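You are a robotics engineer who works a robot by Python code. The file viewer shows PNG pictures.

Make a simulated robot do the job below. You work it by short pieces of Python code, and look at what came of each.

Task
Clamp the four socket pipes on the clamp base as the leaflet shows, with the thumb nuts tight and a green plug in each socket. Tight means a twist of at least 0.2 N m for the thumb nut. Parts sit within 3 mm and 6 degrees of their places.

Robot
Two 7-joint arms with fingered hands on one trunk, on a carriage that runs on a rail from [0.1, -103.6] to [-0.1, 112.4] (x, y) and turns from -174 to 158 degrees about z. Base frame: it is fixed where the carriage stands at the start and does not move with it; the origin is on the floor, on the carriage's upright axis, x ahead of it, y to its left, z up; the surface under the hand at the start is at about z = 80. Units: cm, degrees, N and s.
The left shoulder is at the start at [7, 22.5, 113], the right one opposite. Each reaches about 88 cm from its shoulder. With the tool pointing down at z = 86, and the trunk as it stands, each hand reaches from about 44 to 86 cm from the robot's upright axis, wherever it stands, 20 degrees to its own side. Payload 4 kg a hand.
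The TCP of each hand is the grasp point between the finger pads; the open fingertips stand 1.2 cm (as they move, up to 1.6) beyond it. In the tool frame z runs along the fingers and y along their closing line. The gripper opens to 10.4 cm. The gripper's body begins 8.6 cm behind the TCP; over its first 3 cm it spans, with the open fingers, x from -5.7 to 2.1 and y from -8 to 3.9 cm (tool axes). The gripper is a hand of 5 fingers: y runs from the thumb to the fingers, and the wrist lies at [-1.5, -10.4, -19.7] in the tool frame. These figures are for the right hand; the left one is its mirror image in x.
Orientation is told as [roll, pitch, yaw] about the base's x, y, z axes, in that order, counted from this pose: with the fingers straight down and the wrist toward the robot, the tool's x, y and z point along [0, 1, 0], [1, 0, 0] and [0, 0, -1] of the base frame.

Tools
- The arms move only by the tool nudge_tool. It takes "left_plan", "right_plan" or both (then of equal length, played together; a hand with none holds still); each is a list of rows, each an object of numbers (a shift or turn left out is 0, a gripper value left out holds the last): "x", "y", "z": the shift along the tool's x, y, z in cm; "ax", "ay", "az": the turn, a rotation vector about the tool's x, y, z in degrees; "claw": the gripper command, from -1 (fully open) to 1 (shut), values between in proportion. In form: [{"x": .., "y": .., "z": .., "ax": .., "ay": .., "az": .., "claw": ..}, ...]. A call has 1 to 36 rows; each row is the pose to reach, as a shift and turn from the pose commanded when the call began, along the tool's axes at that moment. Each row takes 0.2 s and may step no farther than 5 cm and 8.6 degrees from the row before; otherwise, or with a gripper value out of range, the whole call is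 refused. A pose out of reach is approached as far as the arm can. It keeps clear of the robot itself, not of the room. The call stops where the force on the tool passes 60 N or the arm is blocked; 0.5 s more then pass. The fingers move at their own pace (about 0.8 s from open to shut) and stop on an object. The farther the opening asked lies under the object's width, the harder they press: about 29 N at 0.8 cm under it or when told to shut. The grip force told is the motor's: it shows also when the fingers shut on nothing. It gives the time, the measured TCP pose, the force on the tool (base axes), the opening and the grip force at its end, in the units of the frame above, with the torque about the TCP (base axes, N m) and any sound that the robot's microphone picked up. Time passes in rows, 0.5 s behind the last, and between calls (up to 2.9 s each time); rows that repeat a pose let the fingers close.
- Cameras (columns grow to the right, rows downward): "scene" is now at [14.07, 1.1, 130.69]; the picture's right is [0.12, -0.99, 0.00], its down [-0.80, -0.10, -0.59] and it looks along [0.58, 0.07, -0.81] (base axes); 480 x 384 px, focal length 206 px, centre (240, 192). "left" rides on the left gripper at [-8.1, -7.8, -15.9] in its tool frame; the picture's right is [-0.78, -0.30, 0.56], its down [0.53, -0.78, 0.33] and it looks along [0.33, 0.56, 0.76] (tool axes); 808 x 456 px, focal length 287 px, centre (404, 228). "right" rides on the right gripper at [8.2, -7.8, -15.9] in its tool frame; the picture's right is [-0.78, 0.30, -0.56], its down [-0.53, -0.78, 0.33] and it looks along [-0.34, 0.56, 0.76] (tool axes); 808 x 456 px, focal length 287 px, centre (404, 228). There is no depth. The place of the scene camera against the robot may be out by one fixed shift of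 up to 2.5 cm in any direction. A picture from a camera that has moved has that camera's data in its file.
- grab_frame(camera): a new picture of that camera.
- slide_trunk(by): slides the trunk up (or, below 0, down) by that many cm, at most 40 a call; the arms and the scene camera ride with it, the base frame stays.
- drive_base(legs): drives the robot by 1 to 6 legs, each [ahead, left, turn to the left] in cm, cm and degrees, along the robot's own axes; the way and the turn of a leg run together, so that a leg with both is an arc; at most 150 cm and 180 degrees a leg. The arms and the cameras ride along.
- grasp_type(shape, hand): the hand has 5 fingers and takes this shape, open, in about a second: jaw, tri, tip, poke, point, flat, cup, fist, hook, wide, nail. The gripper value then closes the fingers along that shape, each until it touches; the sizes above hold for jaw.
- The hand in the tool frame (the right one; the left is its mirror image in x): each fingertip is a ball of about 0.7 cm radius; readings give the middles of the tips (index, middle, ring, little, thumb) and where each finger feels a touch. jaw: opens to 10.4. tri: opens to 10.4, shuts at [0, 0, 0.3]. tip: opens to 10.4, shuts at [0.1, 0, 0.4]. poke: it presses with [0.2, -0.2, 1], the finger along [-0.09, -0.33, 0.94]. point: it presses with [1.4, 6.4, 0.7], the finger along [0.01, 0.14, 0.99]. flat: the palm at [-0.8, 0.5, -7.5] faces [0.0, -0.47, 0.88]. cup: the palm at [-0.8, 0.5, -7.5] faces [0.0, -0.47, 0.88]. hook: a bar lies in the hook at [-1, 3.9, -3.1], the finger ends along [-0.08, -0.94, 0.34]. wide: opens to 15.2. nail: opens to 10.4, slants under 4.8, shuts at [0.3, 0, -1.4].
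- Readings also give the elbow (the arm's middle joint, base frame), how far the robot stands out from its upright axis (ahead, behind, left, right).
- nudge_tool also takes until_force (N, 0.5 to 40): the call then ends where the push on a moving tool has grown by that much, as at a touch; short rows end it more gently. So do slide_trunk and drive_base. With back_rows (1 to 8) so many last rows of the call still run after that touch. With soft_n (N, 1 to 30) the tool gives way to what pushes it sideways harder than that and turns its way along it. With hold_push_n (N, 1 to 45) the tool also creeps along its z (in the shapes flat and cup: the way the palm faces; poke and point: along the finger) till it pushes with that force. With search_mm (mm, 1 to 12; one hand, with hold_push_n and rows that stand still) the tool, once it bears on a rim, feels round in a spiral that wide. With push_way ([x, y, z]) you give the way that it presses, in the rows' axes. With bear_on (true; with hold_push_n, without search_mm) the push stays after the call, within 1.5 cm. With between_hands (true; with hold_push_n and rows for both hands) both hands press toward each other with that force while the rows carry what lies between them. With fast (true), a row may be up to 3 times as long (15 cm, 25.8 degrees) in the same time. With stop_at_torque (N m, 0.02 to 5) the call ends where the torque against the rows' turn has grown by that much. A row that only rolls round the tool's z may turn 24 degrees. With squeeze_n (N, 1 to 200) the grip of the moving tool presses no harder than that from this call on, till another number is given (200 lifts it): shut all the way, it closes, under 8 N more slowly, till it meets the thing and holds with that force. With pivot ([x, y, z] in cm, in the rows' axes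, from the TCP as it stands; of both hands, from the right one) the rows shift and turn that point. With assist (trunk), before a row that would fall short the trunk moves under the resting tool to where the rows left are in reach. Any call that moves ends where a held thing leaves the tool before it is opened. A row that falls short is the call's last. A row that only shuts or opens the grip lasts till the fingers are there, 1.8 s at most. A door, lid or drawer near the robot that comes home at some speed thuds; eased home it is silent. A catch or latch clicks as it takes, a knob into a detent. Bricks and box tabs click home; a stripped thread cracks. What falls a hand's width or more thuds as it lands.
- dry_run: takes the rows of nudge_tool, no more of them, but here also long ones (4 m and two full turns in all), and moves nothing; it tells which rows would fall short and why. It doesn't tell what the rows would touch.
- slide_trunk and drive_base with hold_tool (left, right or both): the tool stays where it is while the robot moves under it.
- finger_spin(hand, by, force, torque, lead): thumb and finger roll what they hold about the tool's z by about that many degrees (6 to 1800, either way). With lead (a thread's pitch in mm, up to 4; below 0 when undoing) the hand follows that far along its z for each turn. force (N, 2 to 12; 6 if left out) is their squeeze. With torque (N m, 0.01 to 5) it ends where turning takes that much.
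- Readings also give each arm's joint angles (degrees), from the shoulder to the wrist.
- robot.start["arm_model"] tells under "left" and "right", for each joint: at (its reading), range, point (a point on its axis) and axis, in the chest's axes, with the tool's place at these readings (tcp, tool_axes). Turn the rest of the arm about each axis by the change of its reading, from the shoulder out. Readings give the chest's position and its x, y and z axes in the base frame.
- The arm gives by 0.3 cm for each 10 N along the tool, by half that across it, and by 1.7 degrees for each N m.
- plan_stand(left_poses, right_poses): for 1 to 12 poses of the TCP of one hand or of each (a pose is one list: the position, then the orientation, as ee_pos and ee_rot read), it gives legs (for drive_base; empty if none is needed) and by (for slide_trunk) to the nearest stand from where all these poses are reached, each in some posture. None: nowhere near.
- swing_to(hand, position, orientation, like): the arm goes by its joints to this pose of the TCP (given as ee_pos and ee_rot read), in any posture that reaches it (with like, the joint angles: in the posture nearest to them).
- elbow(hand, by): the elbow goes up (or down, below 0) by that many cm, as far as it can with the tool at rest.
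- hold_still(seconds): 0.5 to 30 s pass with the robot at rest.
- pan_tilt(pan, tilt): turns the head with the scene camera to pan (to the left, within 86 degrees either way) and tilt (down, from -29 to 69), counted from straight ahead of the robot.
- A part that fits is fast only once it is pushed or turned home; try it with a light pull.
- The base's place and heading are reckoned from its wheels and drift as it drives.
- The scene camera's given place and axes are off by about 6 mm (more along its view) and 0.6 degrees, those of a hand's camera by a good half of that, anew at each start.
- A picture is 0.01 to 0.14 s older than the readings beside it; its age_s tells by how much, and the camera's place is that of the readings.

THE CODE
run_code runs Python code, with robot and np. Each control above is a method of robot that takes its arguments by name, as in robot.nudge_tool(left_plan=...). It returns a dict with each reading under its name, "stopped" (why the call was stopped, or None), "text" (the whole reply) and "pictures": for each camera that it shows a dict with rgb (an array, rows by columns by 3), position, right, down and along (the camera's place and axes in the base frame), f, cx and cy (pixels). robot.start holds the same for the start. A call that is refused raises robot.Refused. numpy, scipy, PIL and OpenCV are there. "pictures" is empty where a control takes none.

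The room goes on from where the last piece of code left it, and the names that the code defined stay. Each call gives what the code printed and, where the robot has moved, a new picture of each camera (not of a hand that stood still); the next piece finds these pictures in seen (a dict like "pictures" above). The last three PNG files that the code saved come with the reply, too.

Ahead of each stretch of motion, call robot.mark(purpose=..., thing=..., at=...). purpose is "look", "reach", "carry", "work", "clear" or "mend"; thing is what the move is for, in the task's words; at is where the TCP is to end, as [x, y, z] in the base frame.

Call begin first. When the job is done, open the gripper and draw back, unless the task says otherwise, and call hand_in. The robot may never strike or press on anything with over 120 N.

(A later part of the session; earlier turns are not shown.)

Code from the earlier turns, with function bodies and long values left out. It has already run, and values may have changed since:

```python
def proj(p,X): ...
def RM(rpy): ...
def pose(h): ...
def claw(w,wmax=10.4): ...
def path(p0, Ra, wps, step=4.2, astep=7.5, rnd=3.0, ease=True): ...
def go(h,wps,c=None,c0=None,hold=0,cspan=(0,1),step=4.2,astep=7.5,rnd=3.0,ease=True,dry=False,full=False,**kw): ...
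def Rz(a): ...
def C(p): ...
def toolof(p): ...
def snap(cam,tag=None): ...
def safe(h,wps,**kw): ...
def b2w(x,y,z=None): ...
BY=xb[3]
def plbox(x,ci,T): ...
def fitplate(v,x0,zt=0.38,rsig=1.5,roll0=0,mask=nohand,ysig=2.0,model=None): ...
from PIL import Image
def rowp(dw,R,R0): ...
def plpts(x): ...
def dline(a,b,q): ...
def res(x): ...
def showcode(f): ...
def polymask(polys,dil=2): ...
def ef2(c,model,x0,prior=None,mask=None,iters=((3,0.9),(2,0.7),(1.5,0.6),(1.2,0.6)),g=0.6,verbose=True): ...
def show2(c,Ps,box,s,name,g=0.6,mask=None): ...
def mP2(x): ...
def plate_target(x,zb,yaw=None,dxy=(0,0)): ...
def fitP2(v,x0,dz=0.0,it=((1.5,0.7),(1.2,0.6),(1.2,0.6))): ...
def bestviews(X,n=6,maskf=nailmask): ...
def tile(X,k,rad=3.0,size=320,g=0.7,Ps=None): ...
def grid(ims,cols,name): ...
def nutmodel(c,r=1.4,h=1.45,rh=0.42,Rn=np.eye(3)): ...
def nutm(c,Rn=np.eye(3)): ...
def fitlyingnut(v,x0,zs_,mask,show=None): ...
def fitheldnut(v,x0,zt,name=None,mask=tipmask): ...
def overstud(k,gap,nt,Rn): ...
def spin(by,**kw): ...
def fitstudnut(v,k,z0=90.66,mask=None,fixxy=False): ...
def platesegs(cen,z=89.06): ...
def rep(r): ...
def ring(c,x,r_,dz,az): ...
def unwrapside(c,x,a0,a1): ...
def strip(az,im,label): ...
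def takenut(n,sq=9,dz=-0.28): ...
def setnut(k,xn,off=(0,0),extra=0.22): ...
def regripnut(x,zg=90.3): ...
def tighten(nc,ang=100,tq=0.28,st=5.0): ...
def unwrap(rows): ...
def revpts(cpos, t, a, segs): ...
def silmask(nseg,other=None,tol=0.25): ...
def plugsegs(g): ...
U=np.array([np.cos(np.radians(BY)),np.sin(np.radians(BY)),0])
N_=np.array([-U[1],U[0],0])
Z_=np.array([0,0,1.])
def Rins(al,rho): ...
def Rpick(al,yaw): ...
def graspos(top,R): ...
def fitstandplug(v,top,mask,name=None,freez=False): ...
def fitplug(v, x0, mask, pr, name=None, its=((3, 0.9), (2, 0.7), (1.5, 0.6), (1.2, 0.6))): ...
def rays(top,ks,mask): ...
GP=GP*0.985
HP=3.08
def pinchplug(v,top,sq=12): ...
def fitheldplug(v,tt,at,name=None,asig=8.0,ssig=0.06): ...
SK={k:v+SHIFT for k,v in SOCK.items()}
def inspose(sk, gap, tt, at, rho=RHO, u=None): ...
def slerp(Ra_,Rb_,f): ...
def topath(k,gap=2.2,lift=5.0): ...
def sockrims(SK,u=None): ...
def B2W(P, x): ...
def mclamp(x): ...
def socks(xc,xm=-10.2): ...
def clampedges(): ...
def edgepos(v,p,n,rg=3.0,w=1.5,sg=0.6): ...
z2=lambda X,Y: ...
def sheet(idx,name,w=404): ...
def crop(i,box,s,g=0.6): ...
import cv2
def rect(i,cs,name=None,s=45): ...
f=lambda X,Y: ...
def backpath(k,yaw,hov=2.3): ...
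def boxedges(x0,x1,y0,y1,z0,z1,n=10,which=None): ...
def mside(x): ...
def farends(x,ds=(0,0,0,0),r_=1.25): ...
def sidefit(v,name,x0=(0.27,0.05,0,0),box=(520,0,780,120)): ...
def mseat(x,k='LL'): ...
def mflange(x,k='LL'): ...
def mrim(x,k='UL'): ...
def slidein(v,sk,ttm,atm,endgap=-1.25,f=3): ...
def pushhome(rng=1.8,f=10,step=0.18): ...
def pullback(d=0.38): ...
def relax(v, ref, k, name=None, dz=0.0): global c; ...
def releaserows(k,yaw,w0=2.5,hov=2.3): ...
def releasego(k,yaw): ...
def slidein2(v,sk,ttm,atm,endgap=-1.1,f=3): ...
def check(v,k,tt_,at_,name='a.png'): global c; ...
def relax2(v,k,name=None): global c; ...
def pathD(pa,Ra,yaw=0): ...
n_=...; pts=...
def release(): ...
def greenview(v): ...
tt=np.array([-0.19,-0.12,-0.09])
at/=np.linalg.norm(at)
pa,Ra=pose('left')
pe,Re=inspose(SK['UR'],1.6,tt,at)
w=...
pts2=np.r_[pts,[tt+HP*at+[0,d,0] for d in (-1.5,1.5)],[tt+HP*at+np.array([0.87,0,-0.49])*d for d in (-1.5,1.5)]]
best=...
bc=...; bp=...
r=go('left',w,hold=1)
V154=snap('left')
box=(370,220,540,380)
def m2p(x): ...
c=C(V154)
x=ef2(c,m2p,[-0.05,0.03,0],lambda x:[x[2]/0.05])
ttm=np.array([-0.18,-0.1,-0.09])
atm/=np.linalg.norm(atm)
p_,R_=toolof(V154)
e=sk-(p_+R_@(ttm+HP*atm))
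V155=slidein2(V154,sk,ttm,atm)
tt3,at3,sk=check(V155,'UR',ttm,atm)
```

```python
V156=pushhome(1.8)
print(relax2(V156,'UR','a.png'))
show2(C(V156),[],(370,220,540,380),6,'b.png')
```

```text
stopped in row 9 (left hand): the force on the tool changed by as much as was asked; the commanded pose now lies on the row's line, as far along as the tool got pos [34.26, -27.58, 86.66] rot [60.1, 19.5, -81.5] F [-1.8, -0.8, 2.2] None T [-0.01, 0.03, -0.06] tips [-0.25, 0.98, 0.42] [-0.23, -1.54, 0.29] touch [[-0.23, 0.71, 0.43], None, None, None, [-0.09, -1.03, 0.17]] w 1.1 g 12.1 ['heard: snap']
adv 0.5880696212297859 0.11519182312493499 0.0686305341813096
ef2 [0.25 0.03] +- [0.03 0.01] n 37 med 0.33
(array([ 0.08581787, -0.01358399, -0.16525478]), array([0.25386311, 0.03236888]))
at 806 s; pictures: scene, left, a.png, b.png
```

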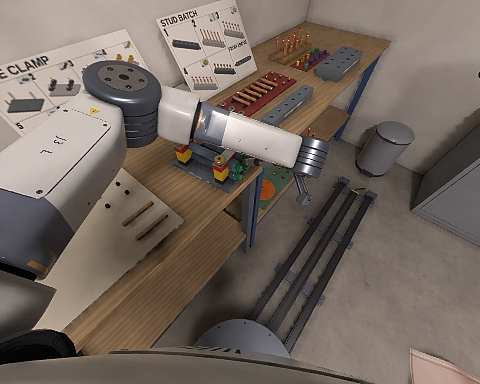

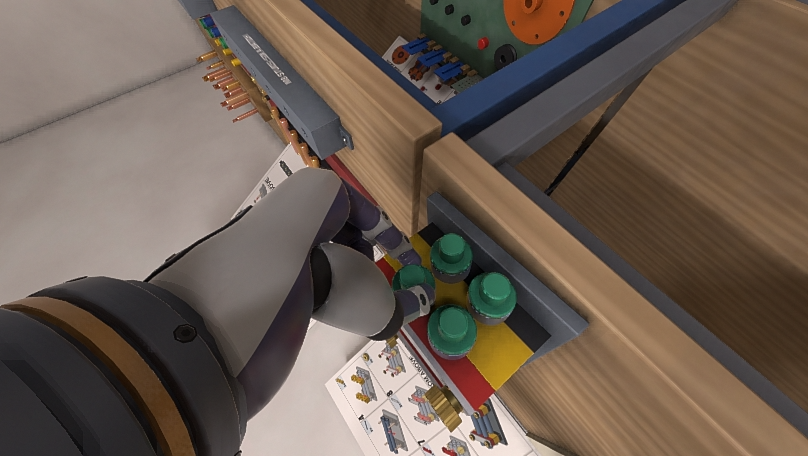

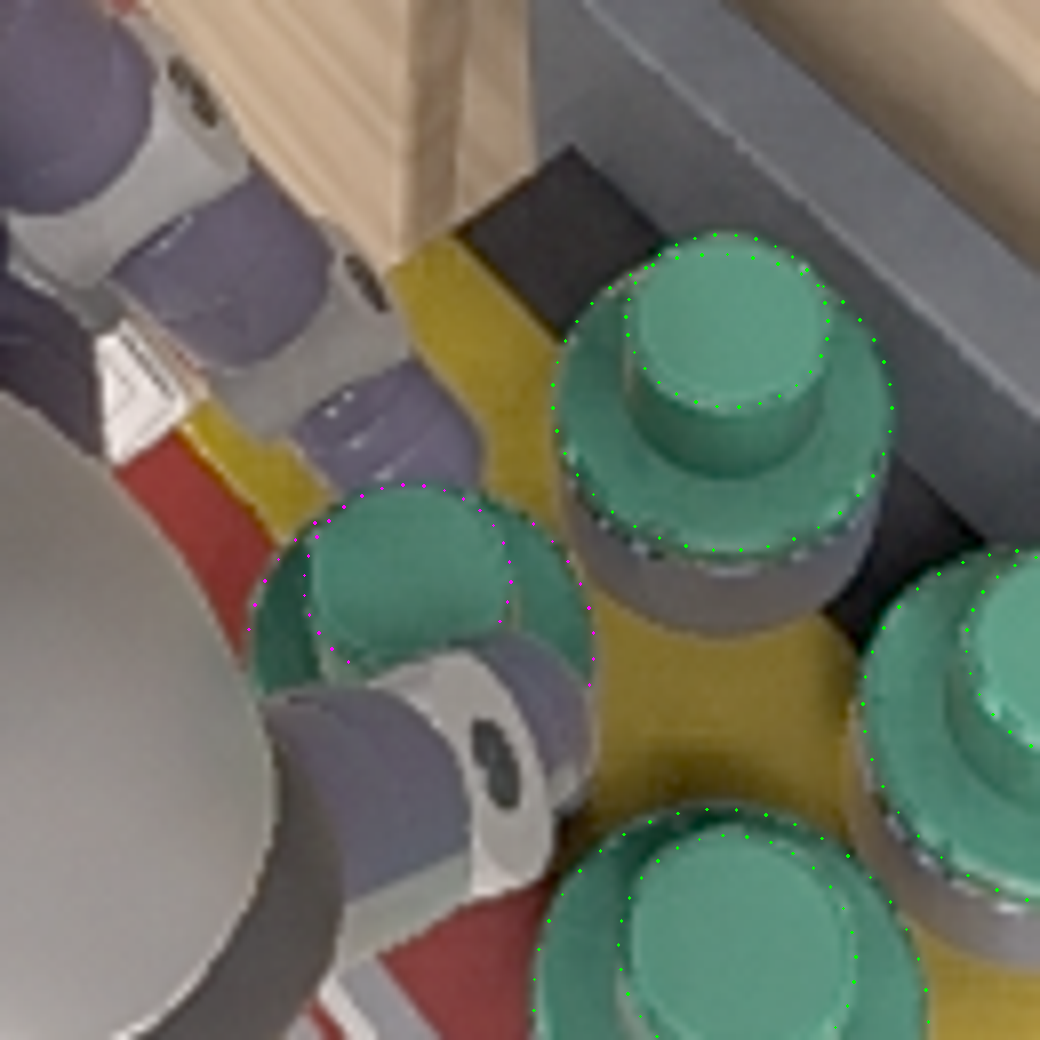

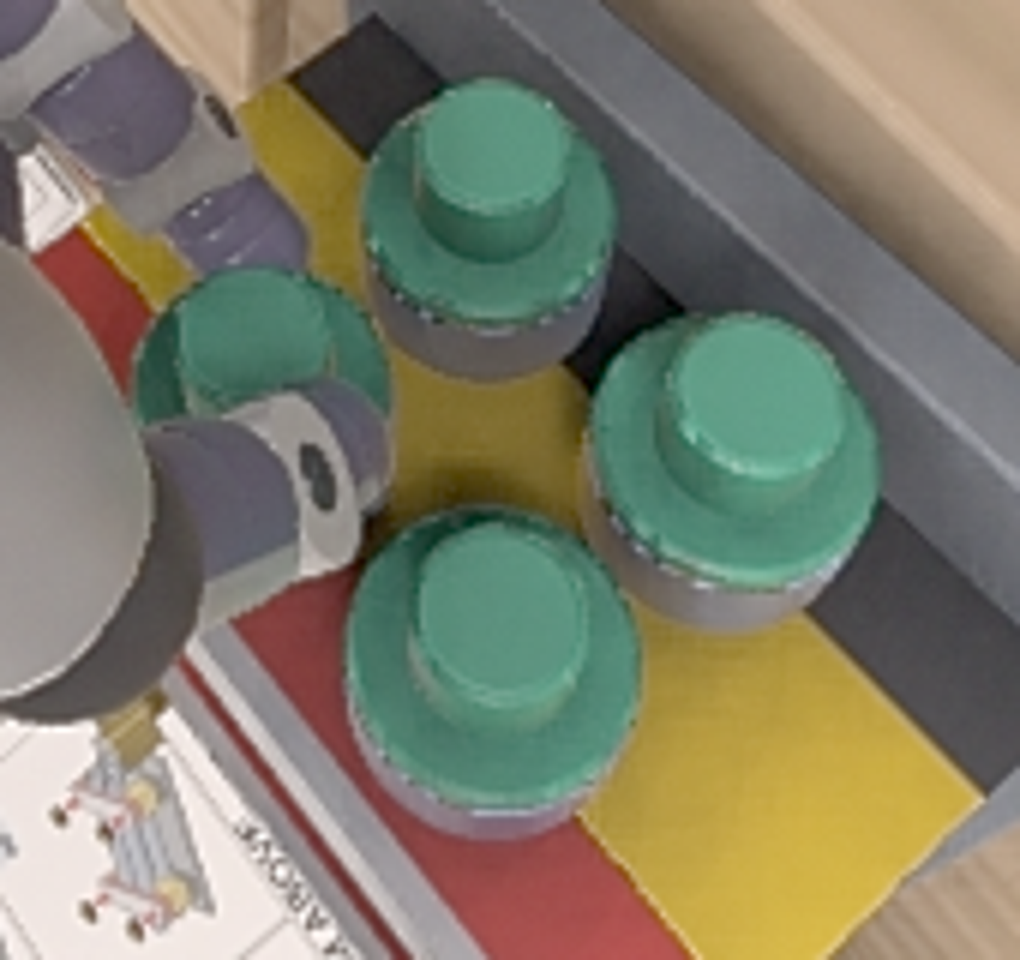

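```python
V157=pullback(0.38)
print(relax2(V157,'UR','a.png'))
box=(385,250,455,325)
ims=[show2(C(v),[],box,9,None) for v in (V156,V157)]
im=Image.new('RGB',(1260,675)); im.paste(ims[0],(0,0)); im.paste(ims[1],(630,0)); im.save('b.png')
```

```text
None pos [34.13, -27.66, 86.66] rot [60.3, 19.6, -81.5] F [1.7, 1.9, 0.7] [0.18, -0.2, 0.68] T [0.03, 0.0, -0.02] tips [-0.25, 0.98, 0.42] [-0.23, -1.54, 0.29] touch [[-0.27, 0.7, 0.44], None, None, None, [-0.13, -0.91, 0.19]] w 1.09 g 11.6 []
adv -0.18234795708380744 -0.1167660828678855 0.003357236719239154
ef2 [0.09 0.06] +- [0.03 0.01] n 31 med 0.38
(array([-0.00319793,  0.02806253, -0.23537986]), array([0.09127612, 0.06054783]))
at 807 s; pictures: scene, a.png, b.png
```

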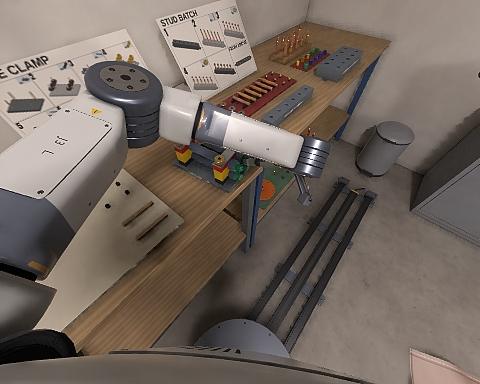

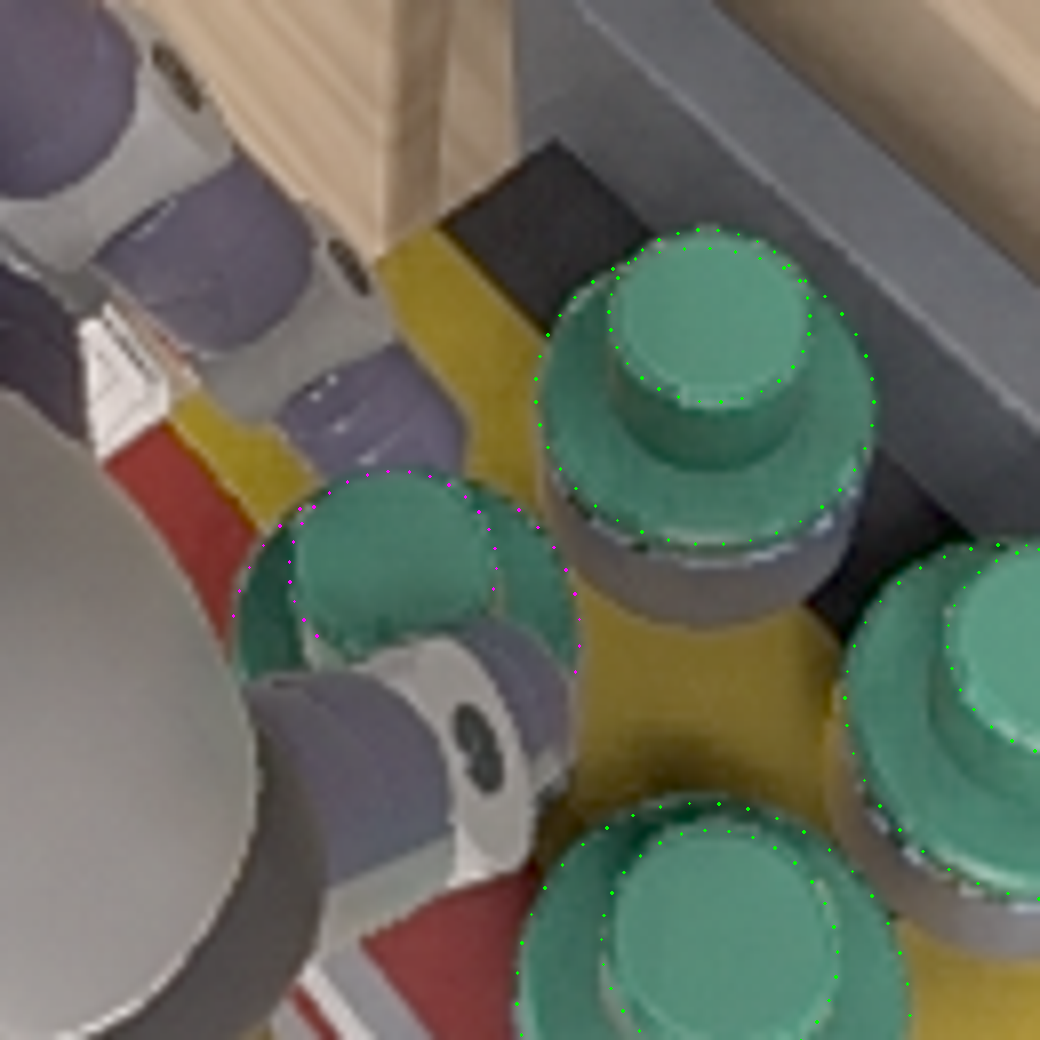

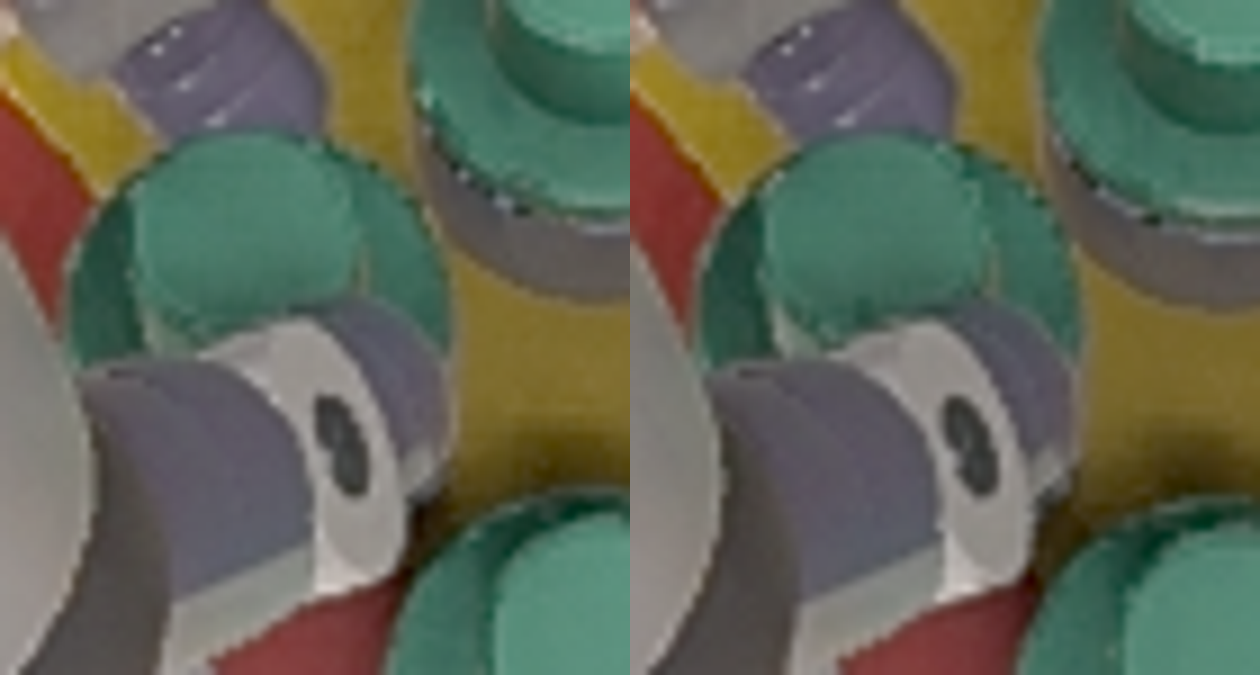

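```python
pa,Ra=pose('left'); c0=C(V157); p_,R_=toolof(V157)
def camat(p,R):
    d=dict(c0); T=R@R_.T
    d['position']=p+T@(np.array(c0['position'])-p_)
    for k in ('right','down','along'): d[k]=T@np.array(c0[k])
    return d
cor=B2W(np.array([[x,y,z] for x in (-12,11) for y in (-7,7) for z in (80.1,90.7)]),[0.27,0.05,0,0])
res=[]
for rot in [(0,0,-80),(10,0,-80),(20,0,-80),(0,0,-60),(20,0,-60),(0,0,-40),(20,0,-40),(0,15,-60),(20,15,-80),(0,15,-80),(-15,0,-60),(-15,0,-80),(-15,0,-40)]:
    R=RM(rot)
    for p in [(x,y,z) for x in (30,36,42,48) for y in (-22,-16,-10) for z in (98,102,106)]:
        cc=camat(np.array(p,float),R); uv=proj(cc,cor)
        if (uv[:,0].min()>455) and uv[:,0].max()<800 and uv[:,1].min()>5 and uv[:,1].max()<450:
            res.append((np.linalg.norm(cc['position']-b2w(-9,0,86)),rot,p,np.round(cc['position']),np.round(uv.min(0)),np.round(uv.max(0))))
res.sort(key=lambda t:t[0]); print(len(res))
for t in res[:25]: print(t)
```

```text
2
(np.float64(32.54307412271247), (20, 0, -40), (48, -22, 106), array([ 34., -27., 118.]), array([460., 185.]), array([780., 423.]))
(np.float64(32.782488054725505), (20, 0, -60), (48, -22, 106), array([ 33., -21., 118.]), array([455., 125.]), array([798., 339.]))
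at 807 s; pictures: none, as the robot has not moved
```

```python
hp=np.array([(0,295),(150,265),(295,160),(350,160),(420,200),(460,340),(455,400),(380,395),(310,340),(255,430),(250,456),(0,456)],np.float32)
pts3=B2W(np.array([[x,y,z] for x in (-12,-8.4,0,11) for y in (-3.6,3.6) for z in (81.5,88.5)]+[[x,y,90.7] for x in (-7,7) for y in (-4.8,4.8)]),[0.27,0.05,0,0])
res=[]
for rot in [(a_,b_,y_) for a_ in (-20,0,15,30) for b_ in (-15,0,15) for y_ in (-100,-80,-60,-40)]:
    R=RM(rot)
    for p in [(x,y,z) for x in (30,36,42,48) for y in (-16,-10,-4) for z in (96,100,104)]:
        cc=camat(np.array(p,float),R); uv=proj(cc,pts3)
        if uv[:,0].min()>5 and uv[:,0].max()<800 and uv[:,1].min()>5 and uv[:,1].max()<450 and all(cv2.pointPolygonTest(hp,(float(u[0]),float(u[1])),False)<0 for u in uv):
            cb=(cc['position']-b2w(0,0,0))@Rz(BY)
            res.append((round(np.linalg.norm(cc['position']-b2w(-9,0,86)),1),rot,p,np.round(cb).tolist(),np.round(uv.min(0)).tolist(),np.round(uv.max(0)).tolist()))
res=[t for t in res if -14<t[3][0]<-4]
res.sort(key=lambda t:t[0]); print(len(res))
for t in res[:25]: print(t)
```

```text
80
(np.float64(25.8), (30, 15, -40), (48, -16, 100), [-11.0, 1.0, 112.0], [432.0, 21.0], [798.0, 216.0])
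(np.float64(27.7), (30, -15, -80), (48, -16, 100), [-11.0, 17.0, 108.0], [464.0, 47.0], [793.0, 304.0])
(np.float64(28.0), (15, 0, -40), (48, -16, 100), [-10.0, 6.0, 113.0], [445.0, 126.0], [785.0, 281.0])
(np.float64(28.3), (30, 0, -80), (48, -16, 100), [-11.0, 15.0, 110.0], [435.0, 16.0], [717.0, 271.0])
(np.float64(28.4), (15, -15, -60), (48, -16, 100), [-11.0, 13.0, 111.0], [454.0, 120.0], [790.0, 301.0])
(np.float64(28.6), (15, -15, -60), (48, -10, 96), [-10.0, 19.0, 107.0], [436.0, 13.0], [758.0, 244.0])
(np.float64(28.9), (0, -15, -40), (48, -10, 96), [-9.0, 17.0, 109.0], [444.0, 96.0], [793.0, 273.0])
(np.float64(29.7), (0, 0, -40), (48, -10, 96), [-6.0, 14.0, 112.0], [425.0, 71.0], [756.0, 236.0])
(np.float64(29.8), (30, 15, -40), (48, -16, 104), [-11.0, 1.0, 116.0], [456.0, 40.0], [790.0, 210.0])
(np.float64(29.9), (0, 15, -40), (42, -10, 96), [-9.0, 12.0, 114.0], [359.0, 45.0], [621.0, 186.0])
(np.float64(30.7), (30, -15, -100), (48, -16, 100), [-7.0, 22.0, 108.0], [450.0, 83.0], [692.0, 330.0])
(np.float64(30.8), (15, 15, -40), (42, -10, 100), [-13.0, 10.0, 115.0], [391.0, 21.0], [637.0, 166.0])
(np.float64(31.6), (15, -15, -60), (48, -10, 100), [-10.0, 19.0, 111.0], [461.0, 54.0], [768.0, 255.0])
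(np.float64(31.7), (30, -15, -80), (48, -10, 100), [-10.0, 23.0, 108.0], [459.0, 8.0], [732.0, 257.0])
(np.float64(31.8), (30, 0, -80), (48, -16, 104), [-11.0, 15.0, 114.0], [462.0, 35.0], [735.0, 269.0])
(np.float64(32.0), (15, -15, -60), (48, -16, 104), [-11.0, 13.0, 115.0], [478.0, 151.0], [798.0, 308.0])
(np.float64(32.0), (15, 0, -60), (48, -10, 100), [-9.0, 16.0, 113.0], [431.0, 18.0], [708.0, 221.0])
(np.float64(32.0), (15, 0, -40), (48, -16, 104), [-10.0, 6.0, 117.0], [466.0, 148.0], [777.0, 284.0])
(np.float64(32.2), (0, -15, -40), (48, -10, 100), [-9.0, 17.0, 113.0], [462.0, 137.0], [780.0, 295.0])
(np.float64(33.2), (15, 0, -60), (48, -16, 104), [-10.0, 10.0, 117.0], [451.0, 114.0], [723.0, 268.0])
(np.float64(33.2), (15, 15, -40), (48, -16, 104), [-8.0, 3.0, 119.0], [441.0, 117.0], [719.0, 241.0])
(np.float64(33.3), (0, -15, -40), (48, -16, 104), [-10.0, 11.0, 117.0], [457.0, 224.0], [750.0, 383.0])
(np.float64(33.3), (0, 0, -40), (48, -10, 100), [-6.0, 14.0, 116.0], [442.0, 109.0], [735.0, 250.0])
(np.float64(33.5), (0, 0, -40), (42, -4, 96), [-11.0, 21.0, 112.0], [406.0, 18.0], [661.0, 166.0])
(np.float64(33.7), (0, 15, -40), (42, -10, 100), [-9.0, 12.0, 118.0], [378.0, 76.0], [612.0, 195.0])
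at 807 s; pictures: none, as the robot has not moved
```

```python
p2=pa-2.2*U
for p,rot in [((42,-10,101),(5,10,-42)),((48,-13,102),(15,-10,-60)),((48,-14,103),(30,0,-80)),((48,-16,104),(30,0,-80)),((48,-16,104),(15,0,-60)),((48,-16,104),(30,-10,-80))]:
    R=RM(rot); w=[(p2-2.0*U+[0,0.5,2.5],Ra),(np.array([31,-24.0,98.0]),slerp(Ra,R,0.3)),(np.array(p,float),R)]
    print(p,rot); r=go('left',[(p2,Ra)]+w,dry=True)
```

```text
(42, -10, 101) (5, 10, -42)
13 every row is in reach
left fingertips at the last pose, as now bent (base frame): [[42.4, -10.8, 100.4], [42.7, -10.4, 106.9], [43.7, -9.2, 107.7], [44.5, -8.3, 108.4], [40.6, -9.1, 101.0]]
(48, -13, 102) (15, -10, -60)
11 every row is in reach
left fingertips at the last pose, as now bent (base frame): [[48.3, -14.0, 101.7], [46.6, -12.4, 107.8], [47.7, -11.3, 108.8], [48.5, -10.6, 109.7], [47.0, -11.8, 101.4]]
(48, -14, 103) (30, 0, -80)
10 every row is in reach
left fingertips at the last pose, as now bent (base frame): [[48.0, -15.0, 102.5], [45.6, -14.3, 108.5], [46.7, -13.9, 109.9], [47.5, -13.7, 111.0], [47.6, -12.5, 102.7]]
(48, -16, 104) (30, 0, -80)
10 every row is in reach
left fingertips at the last pose, as now bent (base frame): [[48.0, -17.0, 103.5], [45.6, -16.3, 109.5], [46.7, -15.9, 110.9], [47.5, -15.7, 112.0], [47.6, -14.5, 103.7]]
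(48, -16, 104) (15, 0, -60)
11 every row is in reach
left fingertips at the last pose, as now bent (base frame): [[48.2, -17.0, 103.5], [47.1, -16.3, 109.9], [48.3, -15.4, 110.9], [49.1, -14.8, 111.8], [47.0, -14.7, 103.7]]
(48, -16, 104) (30, -10, -80)
10 every row is in reach
left fingertips at the last pose, as now bent (base frame): [[48.0, -17.1, 103.7], [45.5, -15.3, 109.4], [46.5, -14.7, 110.7], [47.2, -14.3, 111.8], [47.6, -14.6, 103.4]]
at 807 s; pictures: scene
```

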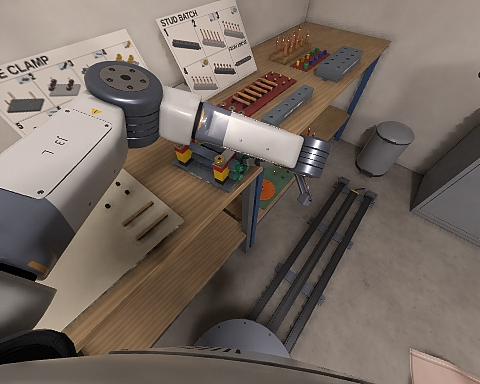

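```python
V158=release()
pa,Ra=pose('left'); R=RM((4,10,-42)); pf=np.array([42,-9.5,102.0])
w=[(pa-2.0*U+[0,0.5,2.5],Ra),(np.array([31,-23.0,98.5]),slerp(Ra,R,0.3)),(pf,R)]
safe('left',w)
robot.mark(purpose='clear',thing='green plug',at=list(pf))
r=go('left',w,c=-1.0,c0=claw(2.5),cspan=(0.35,0.9),hold=1)
V159=snap('left'); S159=snap('scene'); c=C(V159)
uv=proj(c,pts3); lo=uv.min(0)-25; hi=uv.max(0)+25; box=(int(lo[0]),int(max(lo[1],0)),int(hi[0]),int(hi[1])); print(box)
show2(c,[],box,5,'a.png')
show2(C(V158),[],(370,220,540,380),6,'b.png')
```

```text
None pos [31.93, -27.94, 86.75] rot [60.3, 19.6, -81.5] F [0.8, 1.3, -0.2] None T [0.01, -0.03, 0.01] tips [0.0, 1.99, 0.45] [0.01, -2.1, 0.28] touch None w 2.7 g 0.1 []
t 811.8 stopped None | pos [41.78, -9.78, 102.01] rot [4.1, 10.1, -41.7] F [0.3, 0.2, 0.4] T [0.02, 0.02, -0.03] w 9.86 g 0.2 q [114.2, 52.8, -96.7, 124.7, 81.9, -94.0, 83.9]
   > left joints allow a turn about the tool's z of: [230.0, -120.0]
(374, 56, 644, 218)
at 812 s; pictures: scene, left, a.png, b.png
```

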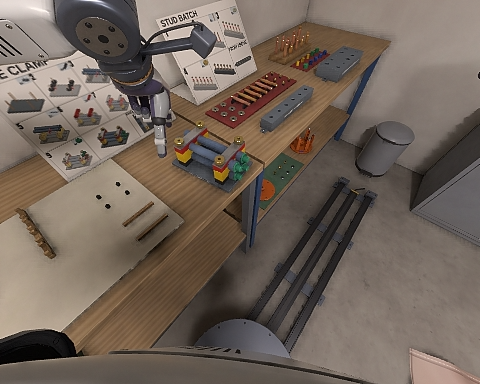

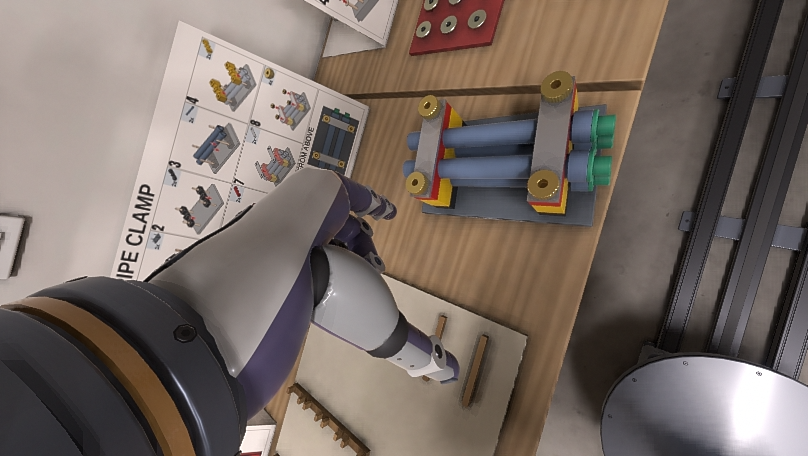

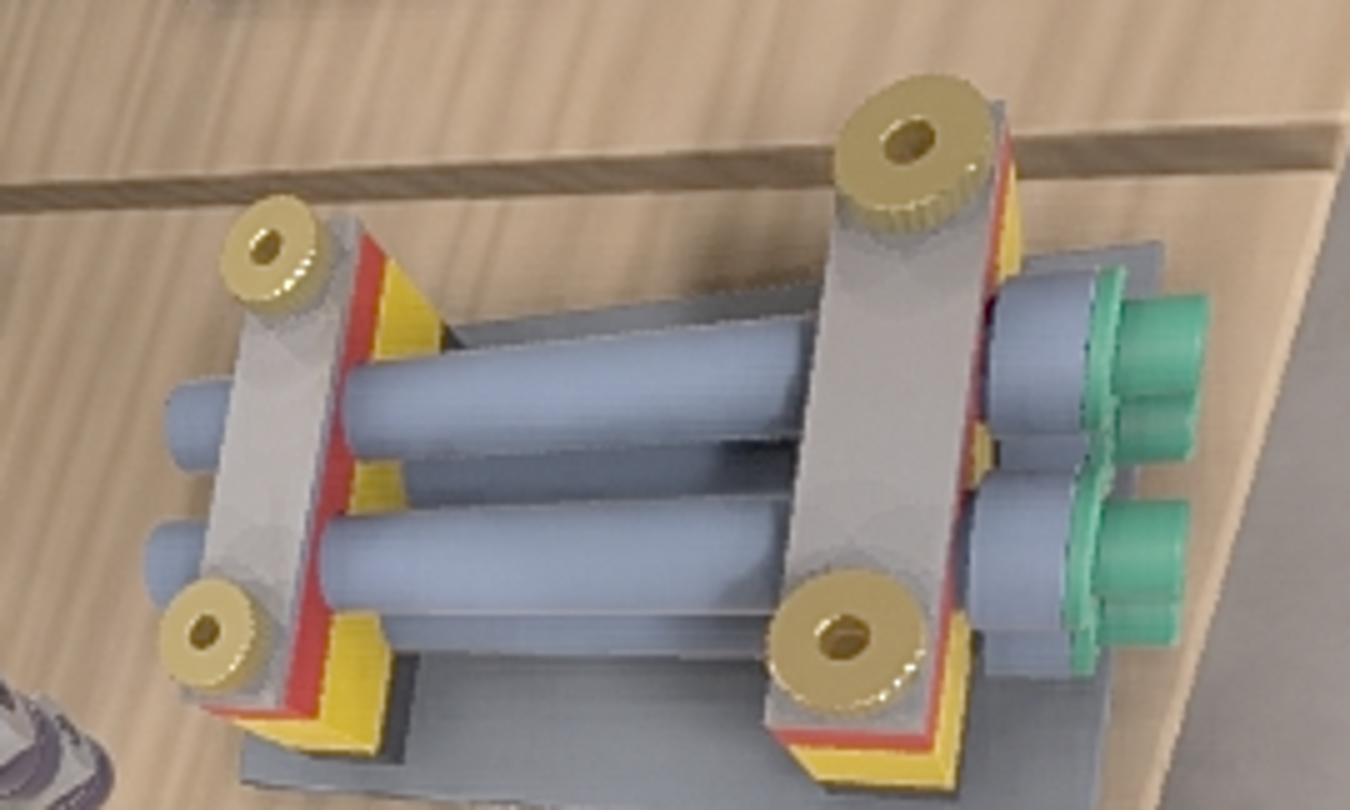

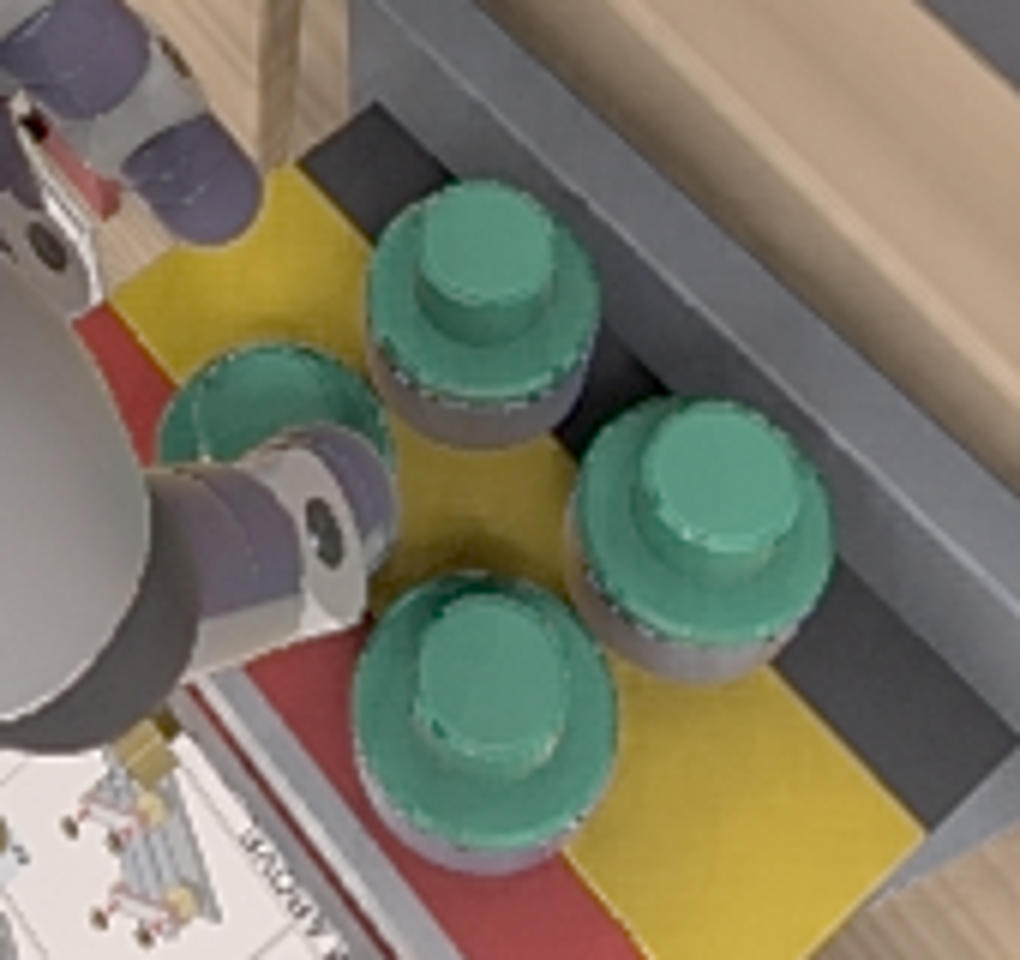

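```python
c=C(V159); print((np.array(c['position'])-b2w(0,0,0))@Rz(BY))
zt=81.28+1.72+3.6+1.7+0.42
wh=[((-11,7,81.28),(11,7,81.28)),((-11,7,81.28),(-11,4,81.28)),((-11,-7,81.28),(-9.3,-7,81.28))]
for xx in (-8.4,-5.6,5.6,8.4): wh+=[((xx,-3,zt),(xx,3,zt))]
for xx in (-7,7): wh+=[((xx-1.4,6.2,83.0),(xx+1.4,6.2,83.0)),((xx-1.4,6.2,86.6),(xx+1.4,6.2,86.6)),((xx-1.4,6.2,83.2),(xx-1.4,6.2,86.4))]
TE=boxedges(0,0,0,0,0,0,10,wh)
def mtop(x):
    P_=TE[0].copy(); P_[P_[:,2]>88,2]+=x[4]
    return B2W(P_,x),TE[1]@Rz(BY+x[3]).T
xf=ef2(c,mtop,[0.3,0.05,0,0,0],lambda x:[x[2]/0.2,x[4]/0.2],iters=((4,1.0),(3,0.9),(2,0.7),(1.5,0.6),(1.2,0.6)))
def ring(xx,y_,z_,r_,a0=-20,a1=100):
    a=np.radians(np.linspace(a0,a1,14)); return B2W(np.stack([np.full(14,xx),y_+r_*np.sin(a),z_+r_*np.cos(a)],1),xf)
Ps=[]
for y_,z_ in ((2,83.2),(-2,83.2),(2,86.8),(-2,86.8)):
    a0,a1=(-55,100) if z_>85 else (70,110)
    Ps+=[ring(-8.58,y_,z_,1.55,a0,a1),ring(-10.18,y_,z_,1.55,a0,a1),ring(-11.92,y_,z_,0.88,a0,a1)]
    if z_>85: Ps+=[ring(10.85,y_,z_,1.25,a0,a1)]
show2(c,[mtop(xf)[0],np.concatenate(Ps)],(545,95,630,205),11,'a.png')
show2(c,[],(545,95,630,205),11,'b.png')
show2(c,[mtop(xf)[0],np.concatenate(Ps)],box,5,'c.png')
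```

```text
[-11.34234105  12.747688   118.70107627]
ef2 [ 0.41  0.15  0.   -0.83  0.17] +- [0.02 0.02 0.06 0.07 0.07] n 115 med 0.27
at 812 s; pictures: a.png, b.png, c.png
```

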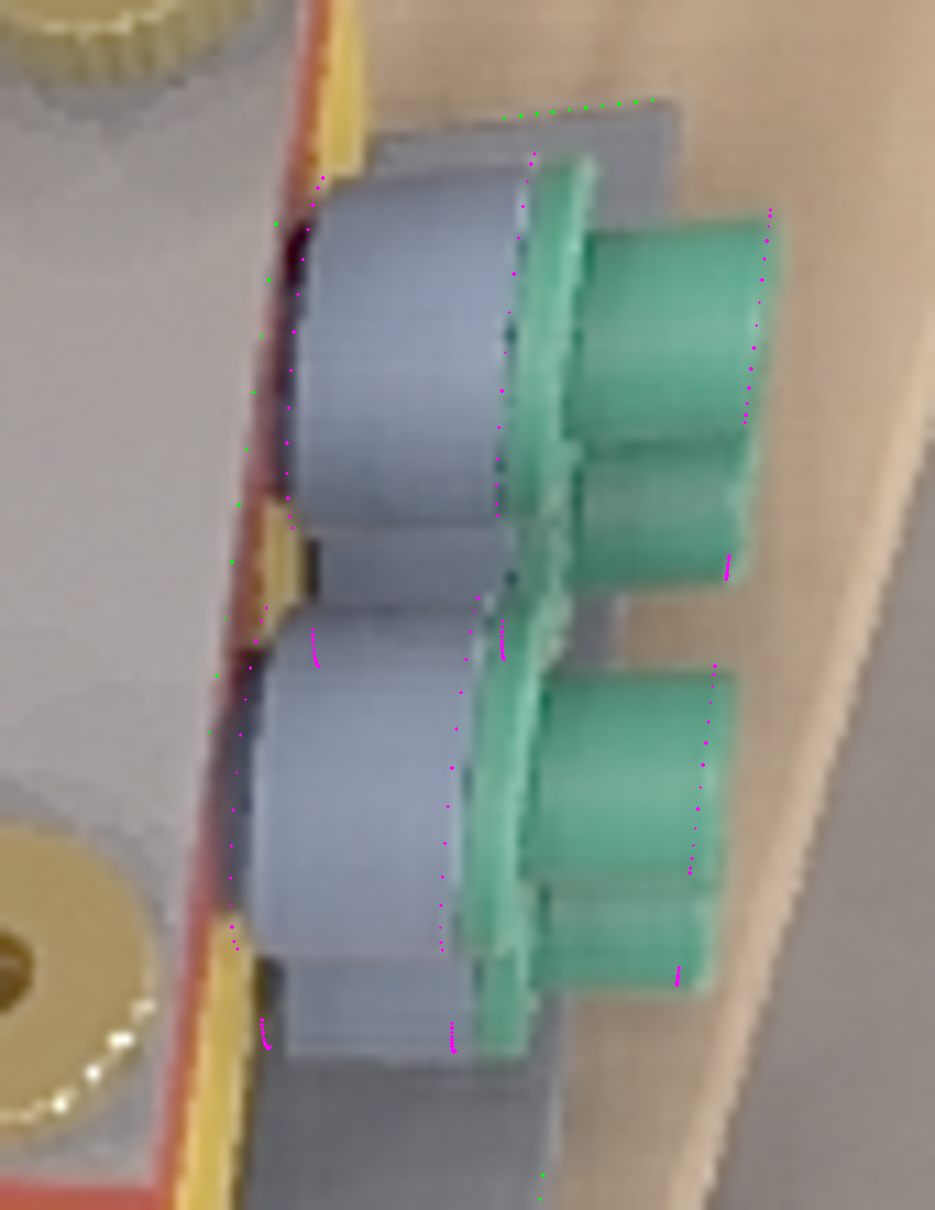

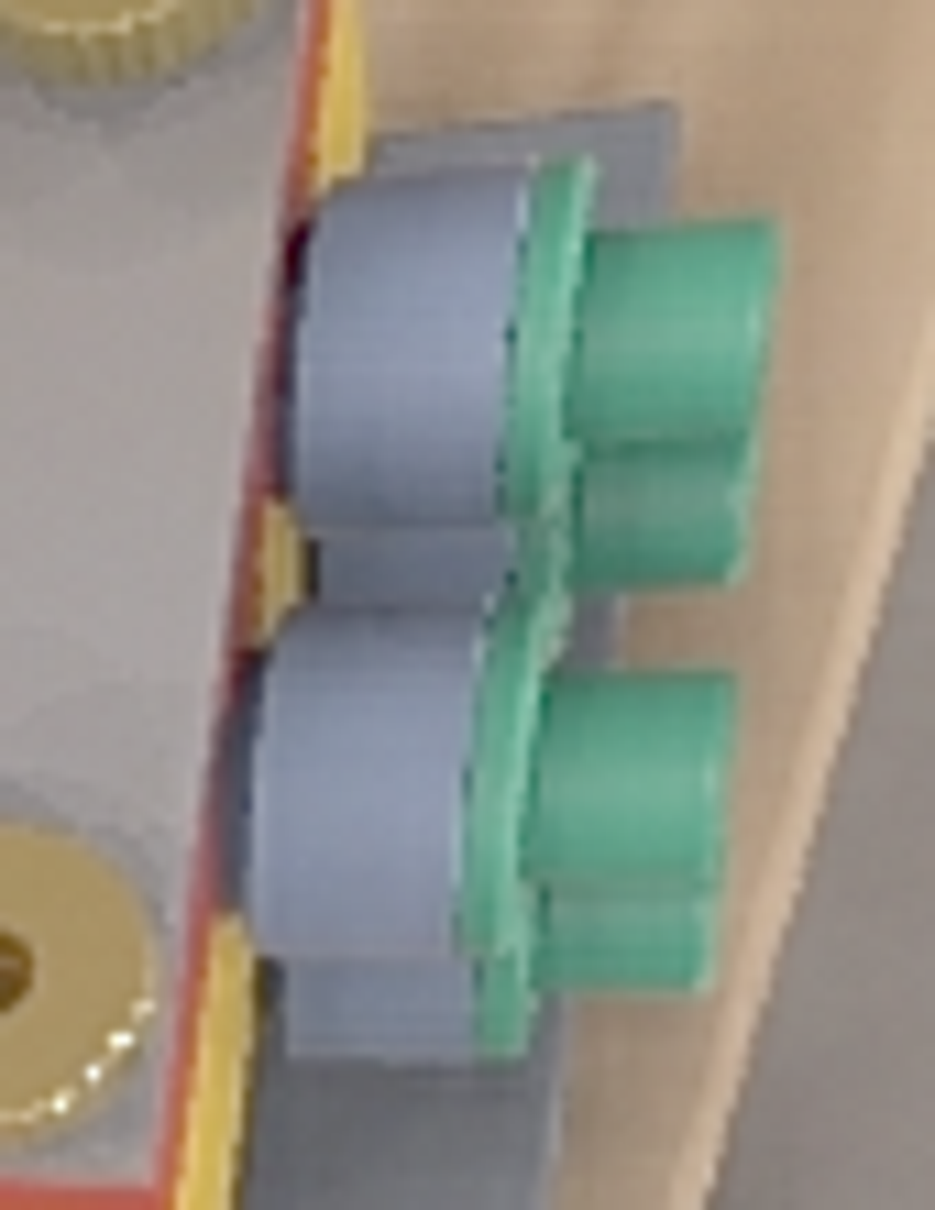

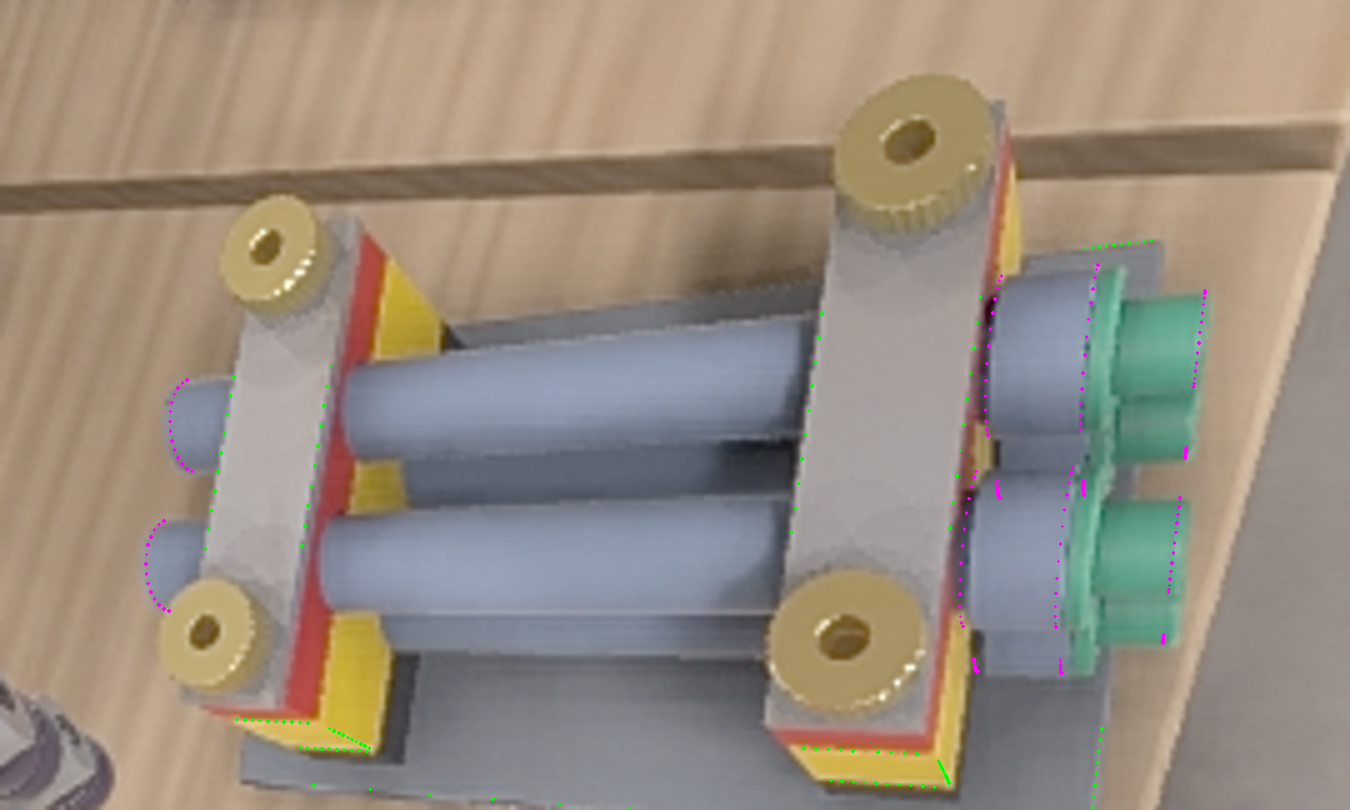

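```python
wh=[((-11,7.2,81.28),(-11,3.8,81.28)),((-11,-7.1,81.28),(-11,-5.6,81.28))]
FE=boxedges(0,0,0,0,0,0,14,wh)
def mfe(y):
    x=xf.copy(); x[0]+=y[0]*U[0]; x[1]+=y[0]*U[1]; x[3]+=y[1]
    return B2W(FE[0],x),FE[1]@Rz(BY+x[3]).T
y=ef2(c,mfe,[0,0],iters=((2,0.7),(1.5,0.6),(1.2,0.6)))
xg=xf.copy(); xg[0]+=y[0]*U[0]; xg[1]+=y[0]*U[1]; xg[3]+=y[1]; print(xg)
def ringT(xx,y_,z_,r_,a0,a1,n=12):
    a=np.radians(np.linspace(a0,a1,n))
    return B2W(np.stack([np.full(n,xx),y_+r_*np.sin(a),z_+r_*np.cos(a)],1),xg),np.stack([0*a,np.cos(a),-np.sin(a)],1)@Rz(BY+xg[3]).T
allP=[]
for k,(y_,z_) in {'LL':(2,83.15),'LR':(-2,83.15),'UL':(2,86.78),'UR':(-2,86.78)}.items():
    a0,a1=(-35,75) if z_>85 else ((50,88) if k=='LL' else (38,60))
    b0,b1=(-35,75) if z_>85 else (25,85)
    out=[]
    for xx,r_,aa in ((-8.58,1.55,(a0,a1)),(-10.18,1.55,(a0,a1)),(-10.55,1.53,(a0,a1)),(-11.95,0.86,(b0,b1))):
        d=ef2(c,lambda d:ringT(xx-d[0],y_,z_,r_,*aa),[0.07],iters=((1.8,0.6),(1.2,0.6),(1.0,0.6)),verbose=False)[0]
        out.append(round(xx-d,2)); allP.append(ringT(xx-d,y_,z_,r_,*aa)[0])
    print(k,'collar rear, mouth, flange front, knob top',out)
for nm,(a_,b_) in {'plate':((-8.4,-3,88.9),(-8.4,3,88.9)),'yellow top L':((-8.4,3.6,86.6),(-8.4,6.2,86.6)),'yellow low L':((-8.4,3.8,83.0),(-8.4,6.2,83.0))}.items():
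    E_=boxedges(0,0,0,0,0,0,10,[(a_,b_)])
    d=ef2(c,lambda d:(B2W(E_[0]-[d[0],0,0],xg),E_[1]@Rz(BY+xg[3]).T),[0.0],iters=((1.5,0.6),(1.0,0.6)),verbose=False)[0]; print(nm,round(-8.4-d,2)); allP.append(B2W(E_[0]-[d,0,0],xg))
show2(c,[mfe(y)[0],np.concatenate(allP)],(545,95,630,230),9,'a.png')
```

```text
ef2 [-0.   -0.52] +- [0.01 0.09] n 26 med 0.17
[ 0.40846413  0.14976318  0.0001119  -1.34952913  0.16644586]
LL collar rear, mouth, flange front, knob top [np.float64(-8.52), np.float64(-10.37), np.float64(-10.82), np.float64(-12.12)]
LR collar rear, mouth, flange front, knob top [np.float64(-8.61), np.float64(-10.18), np.float64(-10.68), np.float64(-11.95)]
UL collar rear, mouth, flange front, knob top [np.float64(-8.74), np.float64(-10.3), np.float64(-10.75), np.float64(-12.13)]
UR collar rear, mouth, flange front, knob top [np.float64(-8.61), np.float64(-10.17), np.float64(-10.62), np.float64(-12.0)]
plate -8.43
yellow top L -8.4
yellow low L -8.47
at 812 s; pictures: a.png
```

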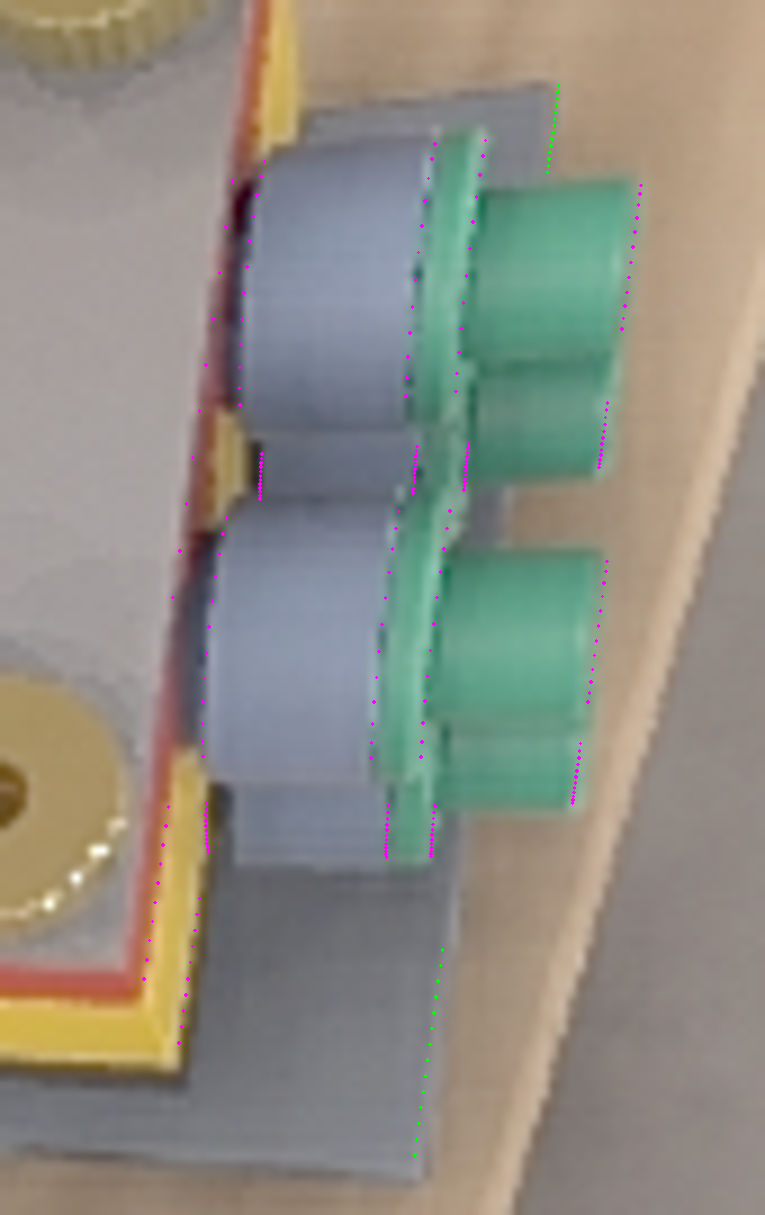

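Request:
hand_in()

```text
Handed in.
```

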